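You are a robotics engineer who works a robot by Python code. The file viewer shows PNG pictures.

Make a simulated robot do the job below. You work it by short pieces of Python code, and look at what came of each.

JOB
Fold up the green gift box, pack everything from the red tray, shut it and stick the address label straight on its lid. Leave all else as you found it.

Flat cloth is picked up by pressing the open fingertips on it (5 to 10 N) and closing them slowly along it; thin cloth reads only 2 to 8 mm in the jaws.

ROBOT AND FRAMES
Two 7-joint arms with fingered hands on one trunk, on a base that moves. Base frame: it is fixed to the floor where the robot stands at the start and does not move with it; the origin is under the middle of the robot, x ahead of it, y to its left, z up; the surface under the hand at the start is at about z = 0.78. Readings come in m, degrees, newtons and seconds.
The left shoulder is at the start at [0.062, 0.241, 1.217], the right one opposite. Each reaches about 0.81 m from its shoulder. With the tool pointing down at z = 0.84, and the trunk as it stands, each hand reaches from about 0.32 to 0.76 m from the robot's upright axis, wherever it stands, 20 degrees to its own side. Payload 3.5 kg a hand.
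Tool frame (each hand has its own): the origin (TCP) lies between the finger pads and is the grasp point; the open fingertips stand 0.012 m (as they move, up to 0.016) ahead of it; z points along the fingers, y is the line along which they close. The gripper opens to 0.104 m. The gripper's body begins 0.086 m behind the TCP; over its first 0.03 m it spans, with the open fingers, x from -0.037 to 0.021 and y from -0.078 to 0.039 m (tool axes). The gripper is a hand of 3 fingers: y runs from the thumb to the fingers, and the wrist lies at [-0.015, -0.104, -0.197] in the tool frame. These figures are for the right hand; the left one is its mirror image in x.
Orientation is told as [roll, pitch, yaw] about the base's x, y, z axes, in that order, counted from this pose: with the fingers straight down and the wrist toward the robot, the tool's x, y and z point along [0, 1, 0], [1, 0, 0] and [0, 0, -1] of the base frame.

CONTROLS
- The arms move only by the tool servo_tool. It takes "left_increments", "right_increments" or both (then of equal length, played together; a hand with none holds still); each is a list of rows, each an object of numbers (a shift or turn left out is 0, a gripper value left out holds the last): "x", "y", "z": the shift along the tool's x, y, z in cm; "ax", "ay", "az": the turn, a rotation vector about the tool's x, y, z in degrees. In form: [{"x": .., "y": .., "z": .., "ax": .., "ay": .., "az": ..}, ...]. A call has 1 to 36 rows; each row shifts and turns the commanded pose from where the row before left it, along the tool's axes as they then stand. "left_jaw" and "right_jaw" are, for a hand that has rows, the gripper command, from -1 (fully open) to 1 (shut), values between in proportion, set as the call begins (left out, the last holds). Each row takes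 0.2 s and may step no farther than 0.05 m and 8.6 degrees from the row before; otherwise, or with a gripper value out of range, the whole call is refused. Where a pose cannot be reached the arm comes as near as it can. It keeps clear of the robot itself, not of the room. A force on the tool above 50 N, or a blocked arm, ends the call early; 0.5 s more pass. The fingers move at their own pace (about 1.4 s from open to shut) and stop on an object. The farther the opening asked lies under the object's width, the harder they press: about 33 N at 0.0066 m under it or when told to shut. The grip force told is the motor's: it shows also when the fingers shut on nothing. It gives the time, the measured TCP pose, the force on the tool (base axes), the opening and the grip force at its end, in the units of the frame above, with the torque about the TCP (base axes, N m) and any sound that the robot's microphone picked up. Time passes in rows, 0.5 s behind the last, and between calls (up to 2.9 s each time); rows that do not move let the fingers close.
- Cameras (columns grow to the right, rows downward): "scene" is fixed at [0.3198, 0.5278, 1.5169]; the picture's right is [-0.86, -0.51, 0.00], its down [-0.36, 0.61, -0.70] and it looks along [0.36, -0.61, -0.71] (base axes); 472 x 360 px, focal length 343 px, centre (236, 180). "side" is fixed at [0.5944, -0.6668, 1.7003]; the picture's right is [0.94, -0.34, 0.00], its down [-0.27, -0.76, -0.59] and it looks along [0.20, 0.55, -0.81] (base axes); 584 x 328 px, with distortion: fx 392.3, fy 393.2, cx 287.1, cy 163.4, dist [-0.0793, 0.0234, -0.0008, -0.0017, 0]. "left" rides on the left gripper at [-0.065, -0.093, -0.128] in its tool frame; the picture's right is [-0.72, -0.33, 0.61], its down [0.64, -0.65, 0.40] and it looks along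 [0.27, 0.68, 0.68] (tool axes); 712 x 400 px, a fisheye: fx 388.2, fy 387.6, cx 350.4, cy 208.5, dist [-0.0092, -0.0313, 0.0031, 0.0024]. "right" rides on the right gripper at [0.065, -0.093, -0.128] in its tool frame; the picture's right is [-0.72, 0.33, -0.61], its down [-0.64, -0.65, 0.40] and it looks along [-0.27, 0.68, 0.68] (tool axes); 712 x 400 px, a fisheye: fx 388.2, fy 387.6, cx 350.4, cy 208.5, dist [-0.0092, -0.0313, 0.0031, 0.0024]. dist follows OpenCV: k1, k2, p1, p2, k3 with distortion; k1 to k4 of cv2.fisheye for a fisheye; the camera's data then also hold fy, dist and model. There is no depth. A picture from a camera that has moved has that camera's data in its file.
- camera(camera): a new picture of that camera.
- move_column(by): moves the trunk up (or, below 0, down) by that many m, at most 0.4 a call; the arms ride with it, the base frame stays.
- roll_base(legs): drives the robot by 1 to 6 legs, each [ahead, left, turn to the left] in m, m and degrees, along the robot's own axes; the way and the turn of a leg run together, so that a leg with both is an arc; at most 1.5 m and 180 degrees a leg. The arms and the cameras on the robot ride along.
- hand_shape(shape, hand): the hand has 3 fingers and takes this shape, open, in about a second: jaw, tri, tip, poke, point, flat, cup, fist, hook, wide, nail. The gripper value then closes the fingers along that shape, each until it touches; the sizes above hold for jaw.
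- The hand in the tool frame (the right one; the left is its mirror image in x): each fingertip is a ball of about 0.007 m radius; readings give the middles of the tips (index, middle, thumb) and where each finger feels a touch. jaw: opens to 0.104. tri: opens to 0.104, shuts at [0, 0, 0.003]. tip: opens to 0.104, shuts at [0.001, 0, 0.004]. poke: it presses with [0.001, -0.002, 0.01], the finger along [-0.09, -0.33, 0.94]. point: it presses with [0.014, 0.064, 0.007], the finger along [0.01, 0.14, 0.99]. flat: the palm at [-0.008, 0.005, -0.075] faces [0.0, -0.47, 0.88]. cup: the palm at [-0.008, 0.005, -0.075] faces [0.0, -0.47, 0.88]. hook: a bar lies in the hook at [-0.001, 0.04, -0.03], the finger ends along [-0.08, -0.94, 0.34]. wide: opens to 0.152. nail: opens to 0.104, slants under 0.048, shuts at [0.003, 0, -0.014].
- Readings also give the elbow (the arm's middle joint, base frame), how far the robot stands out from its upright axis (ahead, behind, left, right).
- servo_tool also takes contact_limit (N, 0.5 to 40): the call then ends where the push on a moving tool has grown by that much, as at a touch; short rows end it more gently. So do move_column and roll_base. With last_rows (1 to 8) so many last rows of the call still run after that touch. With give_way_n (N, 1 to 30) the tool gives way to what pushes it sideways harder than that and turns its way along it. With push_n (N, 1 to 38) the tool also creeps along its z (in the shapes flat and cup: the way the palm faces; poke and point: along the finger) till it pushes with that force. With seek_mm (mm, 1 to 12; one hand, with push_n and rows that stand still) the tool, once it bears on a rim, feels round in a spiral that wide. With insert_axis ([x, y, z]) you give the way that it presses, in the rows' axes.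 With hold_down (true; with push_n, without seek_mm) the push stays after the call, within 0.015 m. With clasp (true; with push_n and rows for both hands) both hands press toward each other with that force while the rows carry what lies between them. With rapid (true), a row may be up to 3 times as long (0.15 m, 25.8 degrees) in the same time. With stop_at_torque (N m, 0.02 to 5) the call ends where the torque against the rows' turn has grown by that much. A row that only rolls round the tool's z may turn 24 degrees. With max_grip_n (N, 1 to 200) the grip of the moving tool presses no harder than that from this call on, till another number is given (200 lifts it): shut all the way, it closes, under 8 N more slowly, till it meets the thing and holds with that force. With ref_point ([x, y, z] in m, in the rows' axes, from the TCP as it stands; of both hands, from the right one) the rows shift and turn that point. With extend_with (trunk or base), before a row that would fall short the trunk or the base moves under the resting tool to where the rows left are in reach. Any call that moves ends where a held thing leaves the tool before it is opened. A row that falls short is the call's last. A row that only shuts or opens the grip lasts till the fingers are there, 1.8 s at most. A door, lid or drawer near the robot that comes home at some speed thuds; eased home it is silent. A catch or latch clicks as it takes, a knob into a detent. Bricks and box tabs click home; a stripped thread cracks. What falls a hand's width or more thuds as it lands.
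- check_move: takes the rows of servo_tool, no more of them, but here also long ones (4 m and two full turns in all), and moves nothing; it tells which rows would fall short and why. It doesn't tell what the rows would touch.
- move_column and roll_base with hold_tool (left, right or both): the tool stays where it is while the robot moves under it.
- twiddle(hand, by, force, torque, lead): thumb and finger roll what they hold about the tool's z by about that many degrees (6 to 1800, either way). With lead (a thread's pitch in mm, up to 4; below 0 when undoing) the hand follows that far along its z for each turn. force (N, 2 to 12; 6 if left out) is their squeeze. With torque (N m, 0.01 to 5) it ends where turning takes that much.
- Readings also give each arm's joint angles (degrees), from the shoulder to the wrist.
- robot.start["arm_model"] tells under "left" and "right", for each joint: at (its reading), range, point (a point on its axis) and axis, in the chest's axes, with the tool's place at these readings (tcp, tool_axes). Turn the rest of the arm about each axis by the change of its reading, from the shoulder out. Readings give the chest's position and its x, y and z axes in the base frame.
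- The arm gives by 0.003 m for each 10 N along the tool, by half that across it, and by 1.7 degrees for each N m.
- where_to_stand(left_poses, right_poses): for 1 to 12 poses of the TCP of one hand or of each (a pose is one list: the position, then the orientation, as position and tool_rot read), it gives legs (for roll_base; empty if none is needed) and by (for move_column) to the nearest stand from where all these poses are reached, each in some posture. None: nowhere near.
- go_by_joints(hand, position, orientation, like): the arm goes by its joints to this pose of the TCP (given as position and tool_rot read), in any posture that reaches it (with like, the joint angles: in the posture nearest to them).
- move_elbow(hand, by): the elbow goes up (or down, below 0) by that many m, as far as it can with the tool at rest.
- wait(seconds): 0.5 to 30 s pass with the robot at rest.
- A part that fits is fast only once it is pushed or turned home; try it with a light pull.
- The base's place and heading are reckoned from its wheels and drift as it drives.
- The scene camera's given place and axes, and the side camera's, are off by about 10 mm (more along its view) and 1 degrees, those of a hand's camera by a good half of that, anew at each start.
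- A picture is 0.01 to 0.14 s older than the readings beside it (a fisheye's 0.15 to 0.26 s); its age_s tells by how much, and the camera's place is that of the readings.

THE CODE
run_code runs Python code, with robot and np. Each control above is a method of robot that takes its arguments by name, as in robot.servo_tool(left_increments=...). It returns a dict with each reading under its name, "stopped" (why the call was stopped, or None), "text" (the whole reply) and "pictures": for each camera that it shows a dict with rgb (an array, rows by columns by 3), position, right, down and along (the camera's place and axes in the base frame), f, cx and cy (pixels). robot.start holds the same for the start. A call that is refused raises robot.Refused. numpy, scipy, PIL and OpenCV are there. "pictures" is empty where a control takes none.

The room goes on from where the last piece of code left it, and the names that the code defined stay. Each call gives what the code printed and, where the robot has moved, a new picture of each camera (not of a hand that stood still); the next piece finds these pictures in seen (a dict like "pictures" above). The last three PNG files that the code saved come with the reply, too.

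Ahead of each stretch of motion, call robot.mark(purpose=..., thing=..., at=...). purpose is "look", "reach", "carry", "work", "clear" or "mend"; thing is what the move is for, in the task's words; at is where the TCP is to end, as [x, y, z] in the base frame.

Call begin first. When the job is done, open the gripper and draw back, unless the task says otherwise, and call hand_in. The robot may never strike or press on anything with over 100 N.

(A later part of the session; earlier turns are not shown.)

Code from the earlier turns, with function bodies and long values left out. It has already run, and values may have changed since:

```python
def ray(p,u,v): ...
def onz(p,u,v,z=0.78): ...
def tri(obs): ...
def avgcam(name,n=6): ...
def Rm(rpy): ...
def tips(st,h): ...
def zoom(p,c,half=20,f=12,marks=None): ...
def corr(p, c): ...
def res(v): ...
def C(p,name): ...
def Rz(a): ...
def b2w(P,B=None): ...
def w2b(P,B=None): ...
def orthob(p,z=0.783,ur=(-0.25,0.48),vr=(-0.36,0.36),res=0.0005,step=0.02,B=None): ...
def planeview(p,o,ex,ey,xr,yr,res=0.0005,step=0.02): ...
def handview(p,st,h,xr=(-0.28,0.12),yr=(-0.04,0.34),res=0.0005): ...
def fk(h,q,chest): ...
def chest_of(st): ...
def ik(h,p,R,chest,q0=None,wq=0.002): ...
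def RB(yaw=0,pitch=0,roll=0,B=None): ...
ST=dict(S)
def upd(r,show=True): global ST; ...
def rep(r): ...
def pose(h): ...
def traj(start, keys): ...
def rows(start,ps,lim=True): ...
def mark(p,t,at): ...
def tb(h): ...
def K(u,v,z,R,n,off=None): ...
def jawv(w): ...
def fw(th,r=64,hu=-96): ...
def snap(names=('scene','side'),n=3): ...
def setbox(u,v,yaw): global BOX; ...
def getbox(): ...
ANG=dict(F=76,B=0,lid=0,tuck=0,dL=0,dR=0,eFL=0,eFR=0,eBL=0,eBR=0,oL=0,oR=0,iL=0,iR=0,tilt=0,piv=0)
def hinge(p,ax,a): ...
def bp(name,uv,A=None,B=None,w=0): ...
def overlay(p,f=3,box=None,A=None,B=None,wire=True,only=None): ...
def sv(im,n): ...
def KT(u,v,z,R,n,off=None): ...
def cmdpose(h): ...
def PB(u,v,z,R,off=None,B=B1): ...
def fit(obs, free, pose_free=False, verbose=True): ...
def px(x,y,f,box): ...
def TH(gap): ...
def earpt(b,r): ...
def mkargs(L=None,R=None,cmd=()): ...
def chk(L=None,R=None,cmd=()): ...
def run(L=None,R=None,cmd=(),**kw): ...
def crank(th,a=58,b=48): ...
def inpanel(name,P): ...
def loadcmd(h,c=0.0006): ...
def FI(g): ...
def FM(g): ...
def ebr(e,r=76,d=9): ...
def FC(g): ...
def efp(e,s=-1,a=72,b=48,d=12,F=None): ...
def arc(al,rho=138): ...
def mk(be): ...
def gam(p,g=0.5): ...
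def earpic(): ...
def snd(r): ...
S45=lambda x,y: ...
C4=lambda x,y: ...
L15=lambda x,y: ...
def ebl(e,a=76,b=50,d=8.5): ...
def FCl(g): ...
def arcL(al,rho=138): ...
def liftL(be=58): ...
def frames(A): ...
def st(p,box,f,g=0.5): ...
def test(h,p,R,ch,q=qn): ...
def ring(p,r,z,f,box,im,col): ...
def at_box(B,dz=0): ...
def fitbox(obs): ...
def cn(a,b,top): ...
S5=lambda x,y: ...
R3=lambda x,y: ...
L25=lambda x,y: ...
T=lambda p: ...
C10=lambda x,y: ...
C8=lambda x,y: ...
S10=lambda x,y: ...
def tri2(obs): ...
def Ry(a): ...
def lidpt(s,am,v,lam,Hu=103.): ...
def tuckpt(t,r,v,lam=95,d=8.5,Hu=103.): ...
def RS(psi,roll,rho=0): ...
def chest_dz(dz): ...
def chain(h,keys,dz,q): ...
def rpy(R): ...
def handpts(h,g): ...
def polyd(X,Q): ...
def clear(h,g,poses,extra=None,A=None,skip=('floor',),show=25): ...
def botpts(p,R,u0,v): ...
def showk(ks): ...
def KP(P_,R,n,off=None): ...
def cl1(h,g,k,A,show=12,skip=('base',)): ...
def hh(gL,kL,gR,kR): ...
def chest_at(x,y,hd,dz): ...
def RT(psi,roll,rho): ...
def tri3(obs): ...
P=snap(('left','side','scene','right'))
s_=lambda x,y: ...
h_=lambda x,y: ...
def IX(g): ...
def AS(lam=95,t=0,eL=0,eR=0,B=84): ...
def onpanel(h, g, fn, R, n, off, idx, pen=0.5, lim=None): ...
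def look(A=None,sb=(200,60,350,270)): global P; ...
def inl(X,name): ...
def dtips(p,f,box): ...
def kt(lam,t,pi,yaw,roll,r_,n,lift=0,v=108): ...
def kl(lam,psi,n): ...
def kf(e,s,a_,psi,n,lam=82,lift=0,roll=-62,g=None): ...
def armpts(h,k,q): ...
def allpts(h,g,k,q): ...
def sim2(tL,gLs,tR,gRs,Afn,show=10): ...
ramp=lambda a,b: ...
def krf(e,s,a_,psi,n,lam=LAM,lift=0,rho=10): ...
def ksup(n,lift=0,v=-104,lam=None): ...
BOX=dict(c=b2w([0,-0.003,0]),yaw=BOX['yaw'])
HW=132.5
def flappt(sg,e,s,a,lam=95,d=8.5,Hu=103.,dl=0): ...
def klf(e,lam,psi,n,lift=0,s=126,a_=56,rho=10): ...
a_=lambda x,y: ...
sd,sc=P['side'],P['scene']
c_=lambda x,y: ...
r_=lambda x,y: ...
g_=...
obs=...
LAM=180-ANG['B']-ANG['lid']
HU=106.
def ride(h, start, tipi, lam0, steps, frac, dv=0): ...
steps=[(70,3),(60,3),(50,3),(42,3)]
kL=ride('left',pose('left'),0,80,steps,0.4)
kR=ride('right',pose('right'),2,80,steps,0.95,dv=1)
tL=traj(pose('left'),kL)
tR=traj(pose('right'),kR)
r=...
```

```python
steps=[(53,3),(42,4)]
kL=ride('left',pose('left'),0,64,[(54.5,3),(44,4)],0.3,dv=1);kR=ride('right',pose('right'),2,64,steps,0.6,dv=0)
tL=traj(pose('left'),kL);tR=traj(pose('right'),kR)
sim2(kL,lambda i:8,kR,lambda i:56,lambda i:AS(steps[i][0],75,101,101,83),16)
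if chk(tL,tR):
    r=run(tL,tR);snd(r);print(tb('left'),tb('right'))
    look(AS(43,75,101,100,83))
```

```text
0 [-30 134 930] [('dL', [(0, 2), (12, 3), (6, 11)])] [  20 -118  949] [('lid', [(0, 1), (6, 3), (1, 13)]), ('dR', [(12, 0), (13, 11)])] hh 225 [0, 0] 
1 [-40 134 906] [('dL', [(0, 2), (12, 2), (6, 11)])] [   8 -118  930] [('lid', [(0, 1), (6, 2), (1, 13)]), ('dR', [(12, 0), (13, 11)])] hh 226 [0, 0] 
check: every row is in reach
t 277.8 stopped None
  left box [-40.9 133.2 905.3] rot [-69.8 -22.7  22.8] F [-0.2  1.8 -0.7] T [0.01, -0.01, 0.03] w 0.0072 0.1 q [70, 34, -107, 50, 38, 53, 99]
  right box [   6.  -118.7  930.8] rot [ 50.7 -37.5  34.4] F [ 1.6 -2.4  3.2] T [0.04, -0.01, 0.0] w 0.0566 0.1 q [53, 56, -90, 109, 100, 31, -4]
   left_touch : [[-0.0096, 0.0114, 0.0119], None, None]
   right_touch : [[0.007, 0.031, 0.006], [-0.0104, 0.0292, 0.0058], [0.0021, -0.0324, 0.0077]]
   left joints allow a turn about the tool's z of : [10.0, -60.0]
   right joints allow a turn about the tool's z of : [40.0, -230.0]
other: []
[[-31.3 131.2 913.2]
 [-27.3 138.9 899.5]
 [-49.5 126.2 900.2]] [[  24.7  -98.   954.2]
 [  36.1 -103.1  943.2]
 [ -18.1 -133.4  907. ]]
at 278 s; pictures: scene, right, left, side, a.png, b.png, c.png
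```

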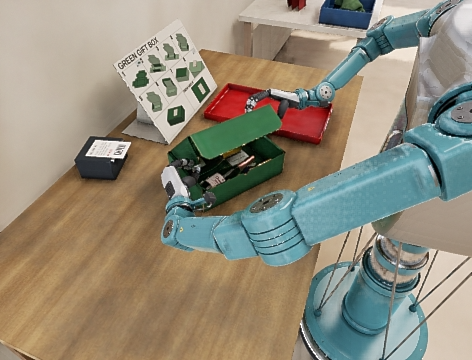

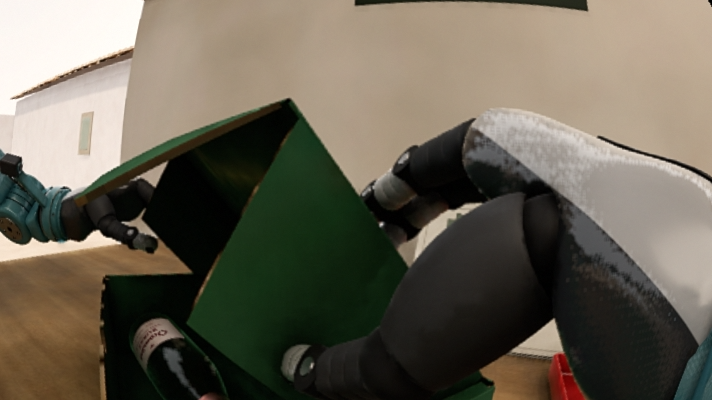

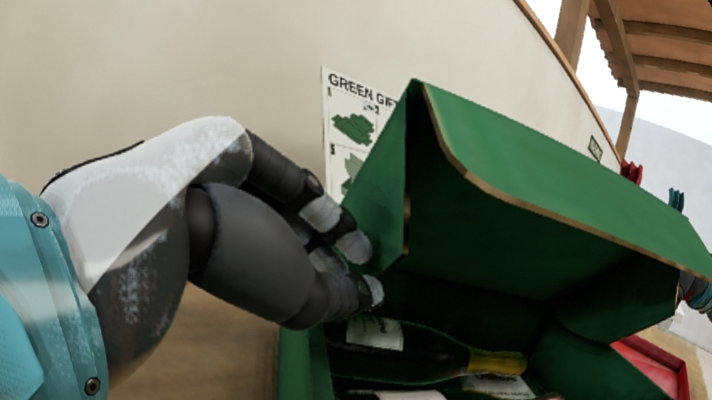

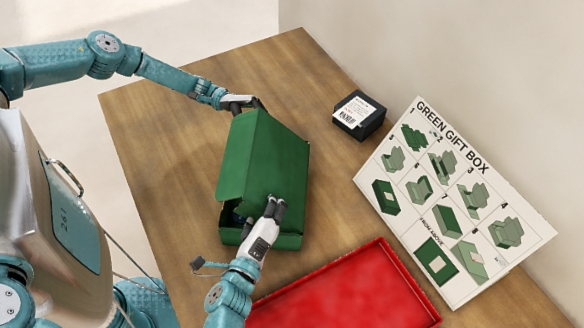

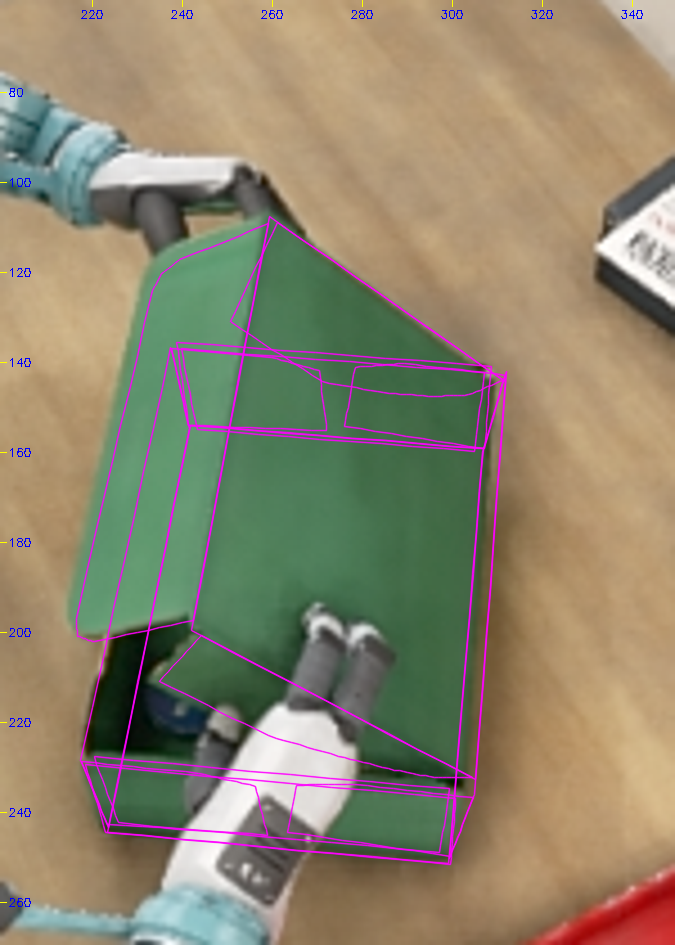

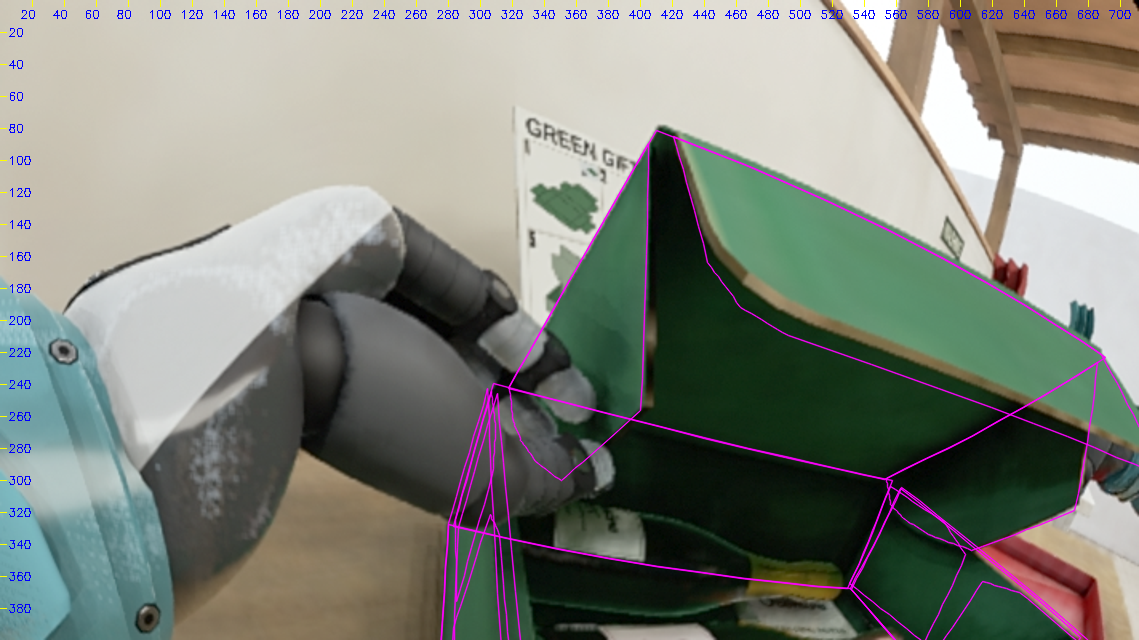

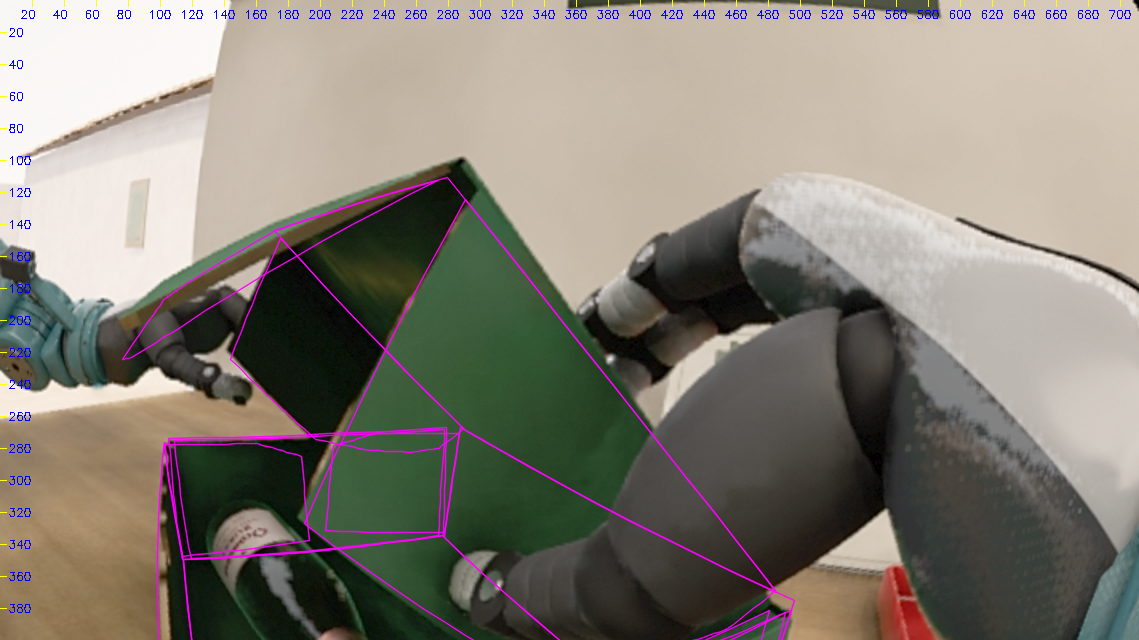

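```python
HU=102.5;BB=85.6;g=68
def ktk(lam,t,psi,roll,rho,n,lift=0,r_=46,v=60,g=68): return onpanel('left',g,lambda d:tuckpt(t,r_,v,lam,d+lift,HU),RS(psi,roll,rho),n,TH(g),[12],pen=1)
for psi,roll in[(0,-25),(0,-40),(-15,-35),(10,-45),(-25,-30)]:
    print('psi',psi,'roll',roll);q=np.array(ST['left_joint angles'],float)
    for lam,t,rho in[(38,70,8),(38,103,8),(18,103,28)]:
        k=ktk(lam,t,psi,roll,rho,1)
        q,er,a,pts=ik('left',k[0],k[1],chest_of(ST),q);print('  ',lam,t,(w2b(k[0])*1000).round(),cl1('left',g,k,AS(lam,t,89,89,BB),10),q.round(),round(er,4),(w2b(pts[3])*1000).round())
```

```text
psi 0 roll -25
   38 70 [-49.  61. 973.] [('lid', [(6, 6)]), ('tuck', [(12, -2), (13, 9)])] [ 119.   30. -142.   94.   19.    9.  117.] 0.0 [-397.  188. 1299.]
   38 103 [-32.  61. 953.] [('lid', [(6, -1), (0, 4)]), ('tuck', [(12, -1), (13, 6)])] [ 113.   28. -138.   89.   10.    9.  124.] 0.0 [-383.  186. 1274.]
   18 103 [-53.  61. 901.] [('lid', [(6, -1), (0, 4)]), ('tuck', [(12, -1), (13, 7)])] [ 71.  46. -94.  93.  -6.   3.  98.] 0.0 [-477.  211. 1117.]
psi 0 roll -40
   38 70 [-49.  62. 973.] [('lid', [(6, 4)]), ('tuck', [(12, -2), (13, 7)])] [ 106.   36. -130.   84.    9.   25.  127.] 0.0 [-411.  205. 1244.]
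   38 103 [-32.  62. 952.] [('lid', [(6, -2), (0, 5), (7, 9)]), ('tuck', [(12, -1), (13, 5), (18, 9)])] [ 100.   33. -124.   77.    2.   26.  131.] 0.0 [-398.  200. 1216.]
   18 103 [-53.  62. 901.] [('lid', [(6, -2), (0, 5), (7, 9)]), ('tuck', [(12, -1), (13, 6), (18, 9)])] [ 70.  42. -95.  78.   5.  26.  96.] 0.0 [-459.  202. 1107.]
psi -15 roll -35
   38 70 [-50.  51. 973.] [('lid', [(6, 4), (0, 8)]), ('tuck', [(12, -2), (13, 7)])] [ 106.   31. -128.   76.   -3.   36.  129.] 0.0 [-386.  193. 1245.]
   38 103 [-33.  51. 952.] [('lid', [(6, -2), (0, 2)]), ('tuck', [(12, -1), (13, 4), (14, 9)])] [  99.   28. -121.   69.  -11.   38.  132.] 0.0 [-375.  187. 1214.]
   18 103 [-54.  51. 901.] [('lid', [(6, -2), (0, 2)]), ('tuck', [(12, -1), (13, 4), (14, 10)])] [ 76.  39. -99.  76. -10.  30. 102.] 0.0 [-438.  202. 1127.]
psi 10 roll -45
   38 70 [-50.  69. 973.] [('lid', [(6, 2)]), ('tuck', [(12, -2), (13, 7)])] [ 104.   40. -128.   88.   20.   18.  121.] 0.0 [-431.  215. 1231.]
   38 103 [-33.  69. 952.] [('lid', [(6, -4), (7, 4), (0, 5)]), ('tuck', [(12, -1), (13, 6), (18, 9)])] [  97.   38. -123.   82.   14.   19.  125.] 0.0 [-417.  209. 1207.]
   18 103 [-54.  69. 900.] [('lid', [(6, -5), (7, 4), (0, 5)]), ('tuck', [(12, -1), (13, 7), (19, 9)])] [ 65.  43. -93.  78.  20.  27.  88.] 0.0 [-471.  199. 1093.]
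psi -25 roll -30
   38 70 [-52.  44. 973.] [('lid', [(6, 2), (0, 4)]), ('tuck', [(12, -2), (13, 7)])] [ 106.   28. -127.   74.  -10.   41.  127.] 0.0 [-374.  184. 1249.]
   38 103 [-35.  44. 952.] [('lid', [(6, -4), (0, -2)]), ('tuck', [(12, -1), (13, 4), (14, 9)])] [  99.   26. -119.   66.  -18.   44.  130.] 0.0 [-362.  178. 1216.]
   18 103 [-56.  44. 900.] [('lid', [(6, -4), (0, -3)]), ('tuck', [(12, -1), (13, 4), (14, 9)])] [  80.   38. -101.   78.  -20.   31.  103.] 0.0 [-428.  203. 1139.]
at 278 s; pictures: none, as the robot has not moved
```

```python
kL=ride('left',pose('left'),0,44,[(39,3)],0.0,dv=2);kR=ride('right',pose('right'),2,44,[(38,3)],0.5)
tL0=traj(pose('left'),kL);tR0=traj(pose('right'),kR)
kL=[K(-50,188,912,RS(15,-62,24),3),K(-76,188,985,RS(2,-50,16),3),K(-70,95,998,RS(-12,-38,10),3),ktk(38,70,-15,-35,8,3,lift=9)]
tL1=traj(tL0[-1],kL)
sim2(tL0[-1:],lambda i:8,tR0[-1:],lambda i:56,lambda i:AS(38,70,100,100,BB),16)
sim2(tL1,ramp(8,68),tR0[-1:],lambda i:56,lambda i:AS(38,70,89,100,BB),12)
kL=[ktk(38,70,-15,-35,8,1),ktk(38,103,-15,-35,8,4),ktk(18,103,-15,-35,28,6)];tL2=traj(tL1[-1],kL)
chk(tL0+tL1+tL2,tR0)
```

```text
0 [-44 135 893] [('dL', [(12, 2), (0, 2), (13, 12)]), ('oL', [(6, 12), (14, 14), (13, 14)]), ('iL', [(6, 12), (13, 13), (12, 15)])] [   1 -119  919] [('lid', [(0, -1), (6, -1), (1, 11)]), ('dR', [(12, 0), (13, 11)])] hh 227 [0, 0] 
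0 [-45 154 896] [('dL', [(12, 6)]), ('oL', [(12, 12)])] [   1 -119  919] [('lid', [(0, -1), (6, -1), (1, 11)]), ('dR', [(12, 0), (13, 11)])] hh 245 [0, 0] 
1 [-47 177 903] [] [   1 -119  919] [('lid', [(0, -1), (6, -1), (1, 11)]), ('dR', [(12, 0), (13, 11)])] hh 267 [0, 0] IK!
2 [-50 188 912] [] [   1 -119  919] [('lid', [(0, -1), (6, -1), (1, 11)]), ('dR', [(12, 0), (13, 11)])] hh 278 [0, 0] IK!
3 [-58 188 934] [] [   1 -119  919] [('lid', [(0, -1), (6, -1), (1, 11)]), ('dR', [(12, 0), (13, 11)])] hh 277 [0, 0] 
4 [-70 188 965] [] [   1 -119  919] [('lid', [(0, -1), (6, -1), (1, 11)]), ('dR', [(12, 0), (13, 11)])] hh 277 [0, 0] 
5 [-76 188 985] [] [   1 -119  919] [('lid', [(0, -1), (6, -1), (1, 11)]), ('dR', [(12, 0), (13, 11)])] hh 278 [0, 0] 
6 [-75 168 992] [] [   1 -119  919] [('lid', [(0, -1), (6, -1), (1, 11)]), ('dR', [(12, 0), (13, 11)])] hh 256 [0, 0] 
7 [-73 128 996] [('lid', [(6, 10)]), ('tuck', [(6, 11)]), ('dL', [(6, 11)])] [   1 -119  919] [('lid', [(0, -1), (6, -1), (1, 11)]), ('dR', [(12, 0), (13, 11)])] hh 214 [0, 0] 
8 [-70  95 998] [] [   1 -119  919] [('lid', [(0, -1), (6, -1), (1, 11)]), ('dR', [(12, 0), (13, 11)])] hh 181 [0, 0] 
9 [-65  75 994] [('lid', [(6, 12)])] [   1 -119  919] [('lid', [(0, -1), (6, -1), (1, 11)]), ('dR', [(12, 0), (13, 11)])] hh 159 [0, 0] 
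10 [-59  59 986] [('lid', [(6, 9)])] [   1 -119  919] [('lid', [(0, -1), (6, -1), (1, 11)]), ('dR', [(12, 0), (13, 11)])] hh 139 [0, 0] 
11 [-54  51 980] [('lid', [(6, 7), (0, 11)]), ('tuck', [(12, 7)])] [   1 -119  919] [('lid', [(0, -1), (6, -1), (1, 11)]), ('dR', [(12, 0), (13, 11)])] hh 129 [0, 0] 
check: left hand would fall short: row 5, 6 (row 5: the arm is stretched; short by 0.006 m and 1.0 degrees; another posture of the arm reaches the last pose; with extend_with the robot looks for a place from which the rows are in reach)
left fingertips at the last pose, as now bent (base frame): [[0.715, -0.078, 0.906], [0.728, -0.069, 0.899], [0.705, -0.06, 0.894]]
right fingertips at the last pose, as now bent (base frame): [[0.715, -0.232, 0.943], [0.724, -0.241, 0.932], [0.663, -0.246, 0.893]]
at 278 s; pictures: scene, side
```

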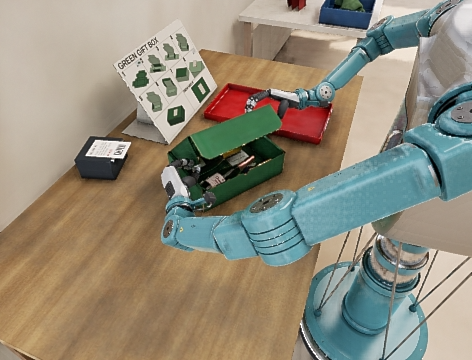

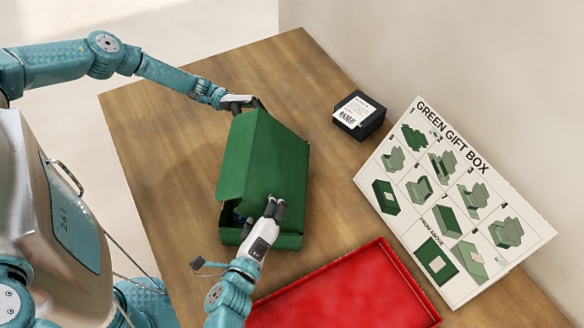

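```python
kL=[K(-60,178,920,RS(20,-58,20),3),K(-82,180,998,RS(5,-48,14),3),K(-72,95,1003,RS(-12,-38,10),3),ktk(38,70,-15,-35,8,3,lift=11)]
tL1=traj(tL0[-1],kL)
sim2(tL1[:8],ramp(8,68),tR0[-1:],lambda i:56,lambda i:AS(38,70,89,100,BB),10)
if chk(tL0+tL1,tR0):
    r=run(tL0,tR0);snd(r)
    if r['stopped'] is None:
        mark('reach','tuck of the green gift box',tL1[-1][0])
        r=run(tL1,None,cmd=('left',),left_jaw=jawv(68));snd(r);print(tb('left'),tb('right'))
    look(AS(38,70,89,100,BB))
```

```text
0 [-48 150 897] [('dL', [(12, 4), (0, 9)])] [   1 -119  919] [('lid', [(0, -1), (6, -1)]), ('dR', [(12, 0)])] hh 242 [0, 0] 
1 [-54 168 907] [] [   1 -119  919] [('lid', [(0, -1), (6, -1)]), ('dR', [(12, 0)])] hh 260 [12, 0] 
2 [-60 178 920] [] [   1 -119  919] [('lid', [(0, -1), (6, -1)]), ('dR', [(12, 0)])] hh 271 [12, 0] 
3 [-68 179 945] [] [   1 -119  919] [('lid', [(0, -1), (6, -1)]), ('dR', [(12, 0)])] hh 274 [0, 0] 
4 [-78 180 979] [] [   1 -119  919] [('lid', [(0, -1), (6, -1)]), ('dR', [(12, 0)])] hh 275 [0, 0] 
5 [-82 180 998] [] [   1 -119  919] [('lid', [(0, -1), (6, -1)]), ('dR', [(12, 0)])] hh 275 [0, 0] 
6 [ -80  162 1001] [] [   1 -119  919] [('lid', [(0, -1), (6, -1)]), ('dR', [(12, 0)])] hh 254 [0, 0] 
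7 [ -76  126 1002] [] [   1 -119  919] [('lid', [(0, -1), (6, -1)]), ('dR', [(12, 0)])] hh 215 [0, 0] 
check: every row is in reach
t 278.9 stopped None
  left box [-43.7 135.9 893.2] rot [-70.  -22.7  22.8] F [-0.9  0.8 -1.1] T [0.02, 0.0, 0.03] w 0.0079 0.0 q [68, 32, -107, 46, 38, 55, 99]
  right box [   3.4 -118.3  919.7] rot [ 49.  -40.2  35.6] F [ 0.  -1.   4.4] T [0.02, -0.06, 0.05] w 0.0564 0.0 q [52, 54, -90, 107, 97, 33, -5]
   left_touch : [[-0.0103, 0.0117, 0.0127], None, None]
   right_touch : [[0.0061, 0.0302, 0.0052], [-0.0109, 0.0305, 0.0065], [0.0022, -0.0329, 0.0074]]
   left joints allow a turn about the tool's z of : [10.0, -60.0]
   right joints allow a turn about the tool's z of : [50.0, -220.0]
other: []
t 281.9 stopped None
  left box [-53.9  53.5 983.3] rot [-33.2  -7.8 -15.5] F [-0.6  1.2 -0.9] T [0.01, -0.02, 0.01] w 0.0679 0.1 q [108, 31, -130, 77, -2, 37, 128]
  right box [   2.9 -119.2  918.5] rot [ 48.8 -39.9  35.8] F [-0.4 -1.6  2.6] T [0.02, -0.01, 0.01] w 0.0555 0.1 q [53, 54, -92, 107, 97, 33, -5]
   right_touch : [[0.0058, 0.0308, 0.0058], None, [0.0023, -0.0316, 0.0079]]
   left joints allow a turn about the tool's z of : [50.0, -30.0]
other: []
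[[-16.4  35.5 988.8]
 [-11.5  48.7 979.9]
 [-94.2  62.9 975.4]] [[  19.7  -98.7  942.6]
 [  33.2 -103.5  932.4]
 [ -19.7 -132.5  893.9]]
at 282 s; pictures: scene, right, left, side, a.png, b.png, c.png
```

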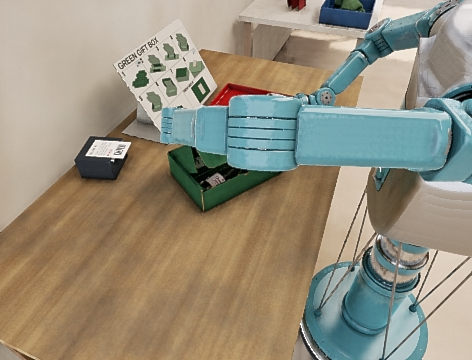

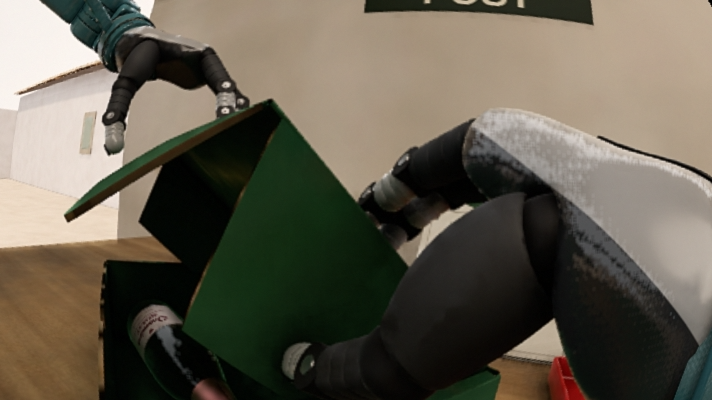

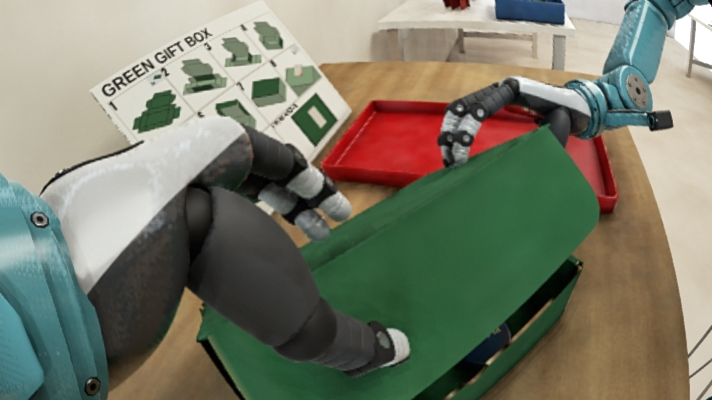

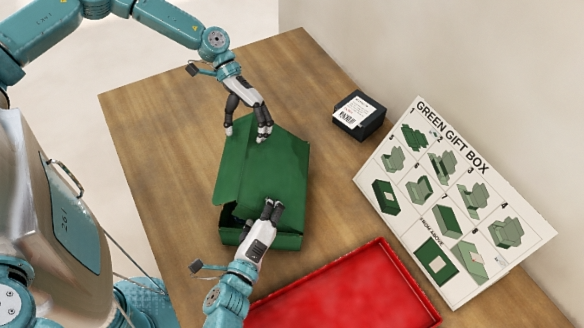

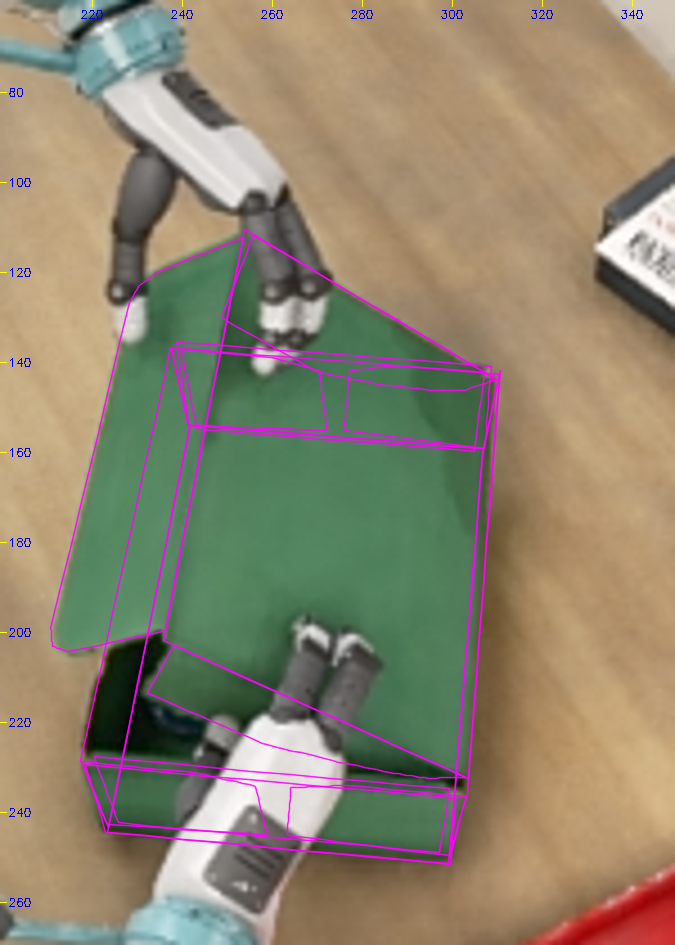

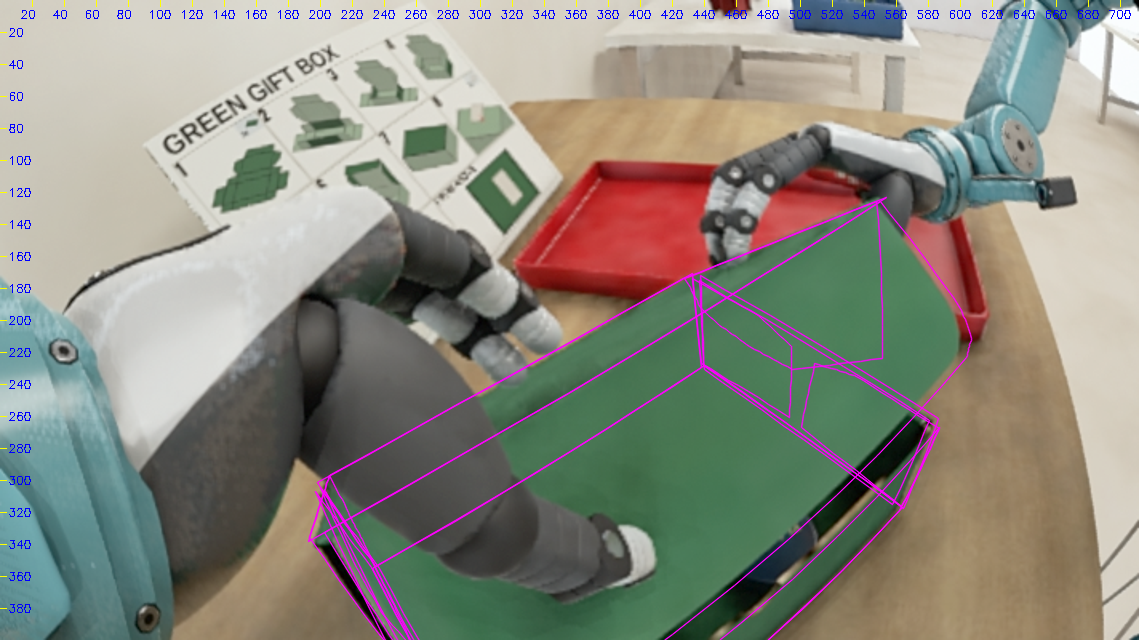

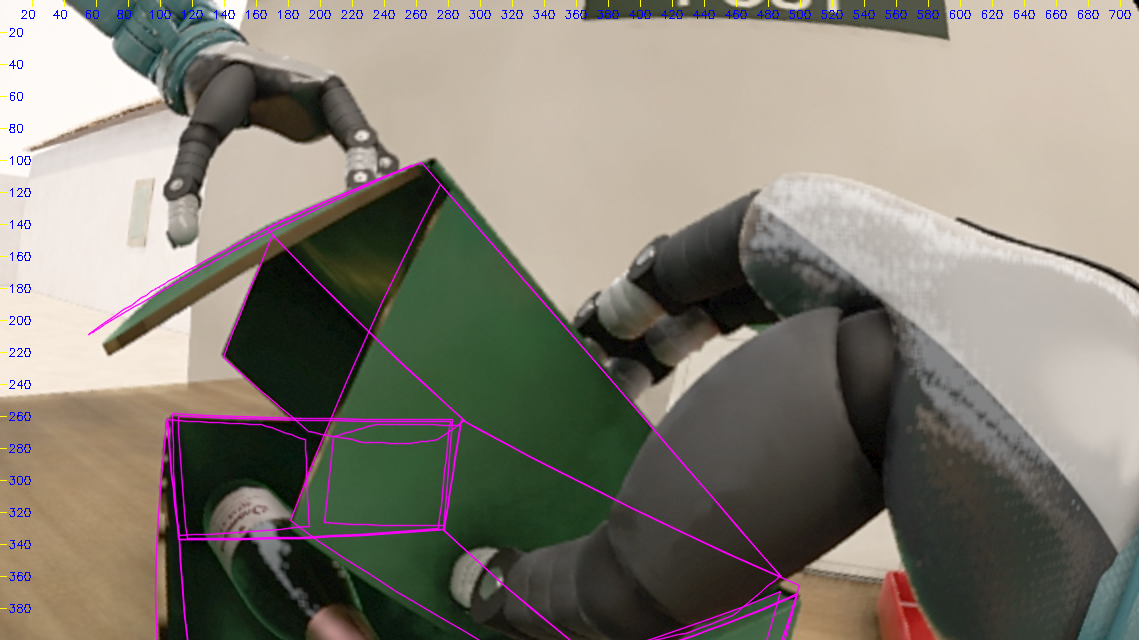

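```python
HU=103.5
kL=[ktk(38,73,-15,-35,8,2,r_=48),ktk(38,90,-15,-35,8,2,r_=46),ktk(37.5,106,-15,-35,9,3,r_=44)]
tL=traj(pose('left'),kL)
mark('work','tuck of the green gift box',tL[-1][0])
r=run(tL,None);snd(r);print(tb('left'),tb('right'))
look(AS(38,104,89,100,85))
```

```text
t 283.7 stopped None
  left box [-32.8  49.6 951.9] rot [-32.6  -8.6 -15.2] F [-1.9 -0.2  0.2] T [0.01, 0.05, 0.03] w 0.0684 0.1 q [102, 27, -127, 70, -1, 37, 125]
  right box [   2.9 -119.3  918.2] rot [ 48.8 -39.9  35.7] F [-0.2 -1.5 -0.1] T [0.0, 0.0, -0.01] w 0.055 0.0 q [53, 54, -92, 107, 97, 33, -5]
   left_touch : [None, None, [0.0032, -0.0378, 0.0053]]
   right_touch : [[0.0063, 0.0293, 0.0072], None, [0.0024, -0.032, 0.0081]]
   left joints allow a turn about the tool's z of : [40.0, -30.0]
other: []
[[  4.7  31.8 957.9]
 [  9.7  45.1 949.2]
 [-73.6  58.9 942.5]] [[  20.5  -99.4  941.1]
 [  33.  -103.   932.2]
 [ -19.7 -132.6  893.6]]
at 284 s; pictures: scene, left, side, a.png, b.png, c.png
```

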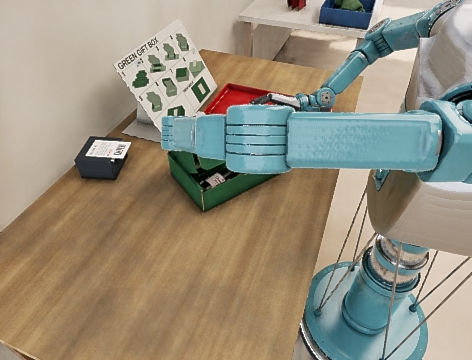

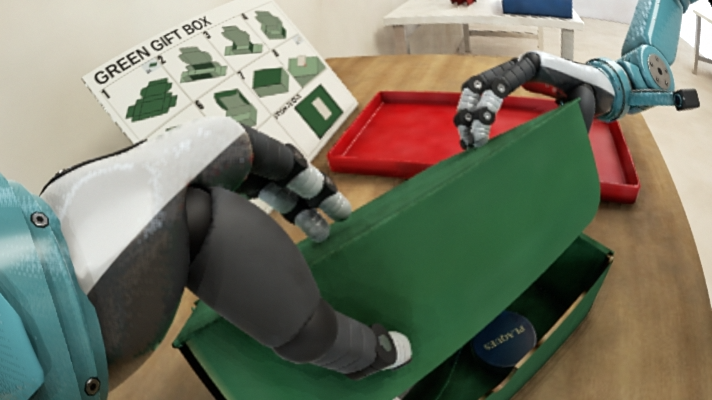

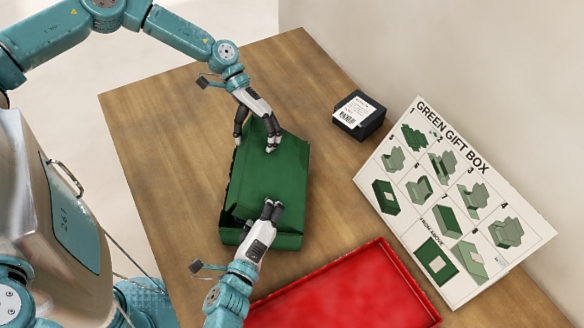

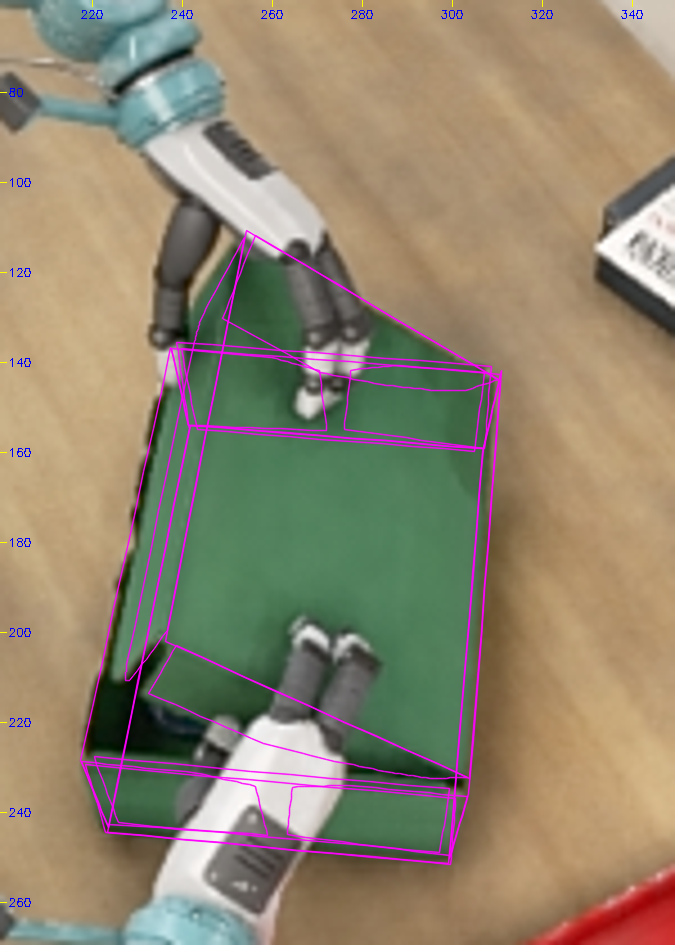

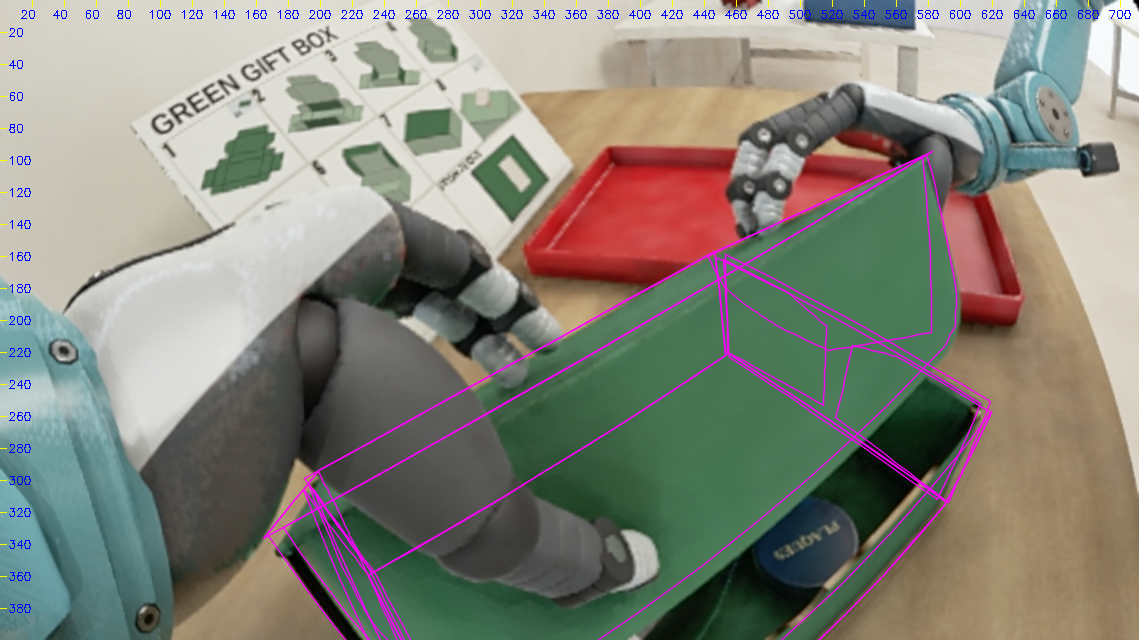

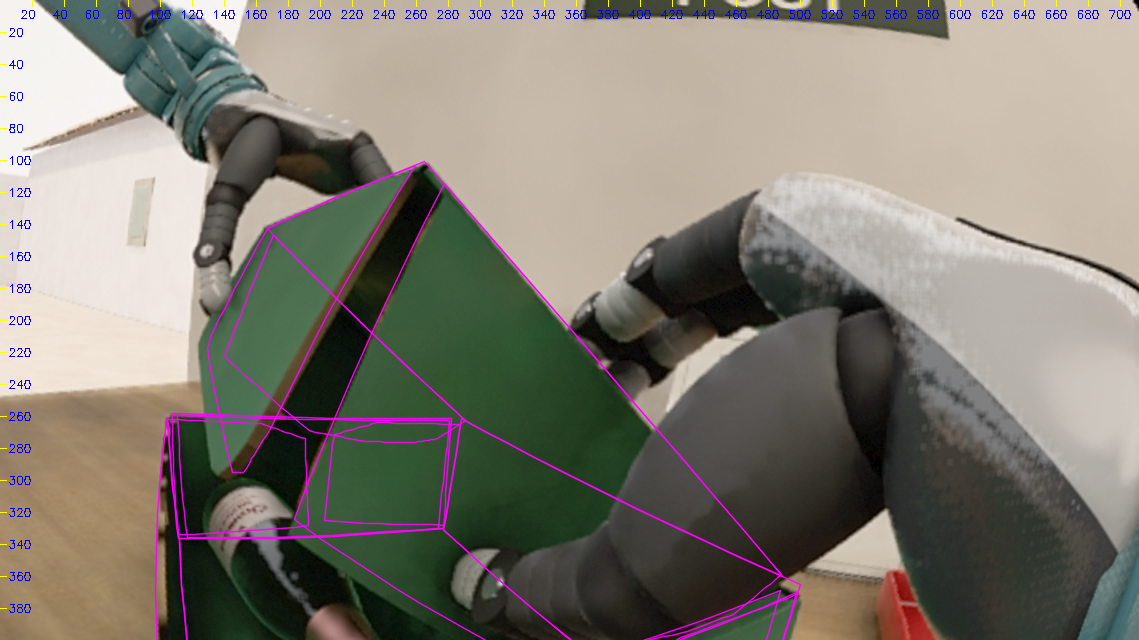

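```python
pR,RR=pose('right')
kR=[K(0,-165,950,RR,2),K(-50,-290,1010,RS(27,62,30),7)]
kL=[ktk(37,106,-15,-35,10,2,r_=44),ktk(27,106,-15,-35,19,3,r_=44),ktk(18,105,-15,-35,28,4,r_=44)]
tL=traj(pose('left'),kL);tR=traj(pose('right'),kR)
sim2([tL[i] for i in(0,1,4,8)],lambda i:68,[tR[i] for i in(0,1,4,8)],lambda i:56,lambda i:AS([38,37,27,18][i],103,89,89,85),10)
if chk(tL,tR):
    mark('work','lid of the green gift box',tL[-1][0])
    r=run(tL,tR);snd(r);print(tb('left'))
    look(AS(18,102,89,89,85))
```

```text
0 [-32  50 952] [('lid', [(6, -1), (0, 3)]), ('tuck', [(12, -3), (13, 3), (14, 9)])] [   2 -139  933] [('lid', [(0, 10)])] hh 138 [0, 0] 
1 [-31  51 951] [('lid', [(6, 1), (0, 5)]), ('tuck', [(12, -4), (13, 2), (14, 7)])] [   0 -165  950] [] hh 165 [0, 0] 
2 [-43  51 926] [('lid', [(6, 0), (0, 4)]), ('tuck', [(12, -4), (13, 2), (14, 7)])] [ -19 -231  985] [] hh 239 [0, 0] 
3 [-51  51 902] [('lid', [(6, 0), (0, 4)]), ('tuck', [(12, -3), (13, 3), (14, 8)])] [ -50 -290 1010] [] hh 307 [0, 0] IK!
check: right hand would fall short: row 9 (row 9: joint 4 at its end (1 is at the shoulder); short by 0.007 m and 1.0 degrees; the last pose is in reach with the trunk moved by 0.05 m; with extend_with the robot looks for a place from which the rows are in reach)
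left fingertips at the last pose, as now bent (base frame): [[0.738, -0.098, 0.92], [0.751, -0.089, 0.913], [0.688, -0.044, 0.879]]
right fingertips at the last pose, as now bent (base frame): [[0.598, -0.364, 1.027], [0.605, -0.375, 1.016], [0.538, -0.374, 0.993]]
at 284 s; pictures: scene, side
```

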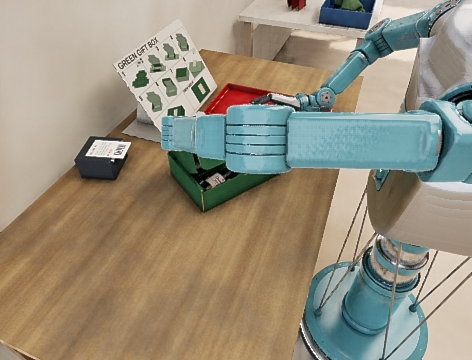

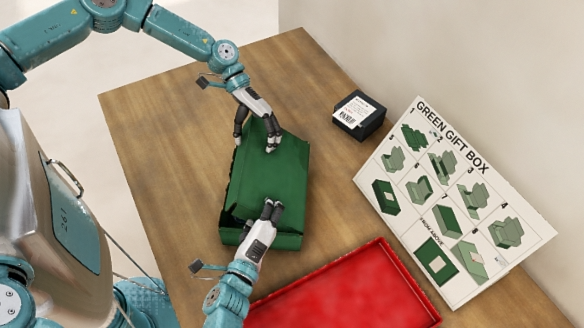

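```python
kR=[K(0,-165,950,RR,2),K(-5,-255,1000,RS(27,68,40),7)]
tR=traj(pose('right'),kR)
if chk(tL,tR):
    mark('work','lid of the green gift box',tL[-1][0])
    r=run(tL,tR);snd(r);print(tb('left'))
    look(AS(18,102,89,89,85))
```

```text
check: every row is in reach
t 285.9 stopped None
  left box [-50.   50.9 902.8] rot [-27.  -27.5 -16.7] F [-0.6 -0.2  2.1] T [-0.03, -0.02, 0.01] w 0.0681 0.0 q [81, 38, -106, 76, 1, 30, 94]
  right box [  -8.5 -254.7  999.7] rot [ 47.1 -34.9  33.5] F [0.2 0.2 0.3] T [0.02, 0.0, 0.02] w 0.0551 0.0 q [53, 88, -89, 133, 96, 29, 3]
   left_touch : [None, [0.0137, 0.0417, 0.0109], [0.0027, -0.0368, 0.0055]]
   left joints allow a turn about the tool's z of : [50.0, -190.0]
   right joints allow a turn about the tool's z of : [30.0, -250.0]
other: []
[[-16.6  33.4 921. ]
 [ -8.3  46.4 914.1]
 [-84.7  60.  881.6]]
at 286 s; pictures: scene, right, left, side, a.png, b.png, c.png
```

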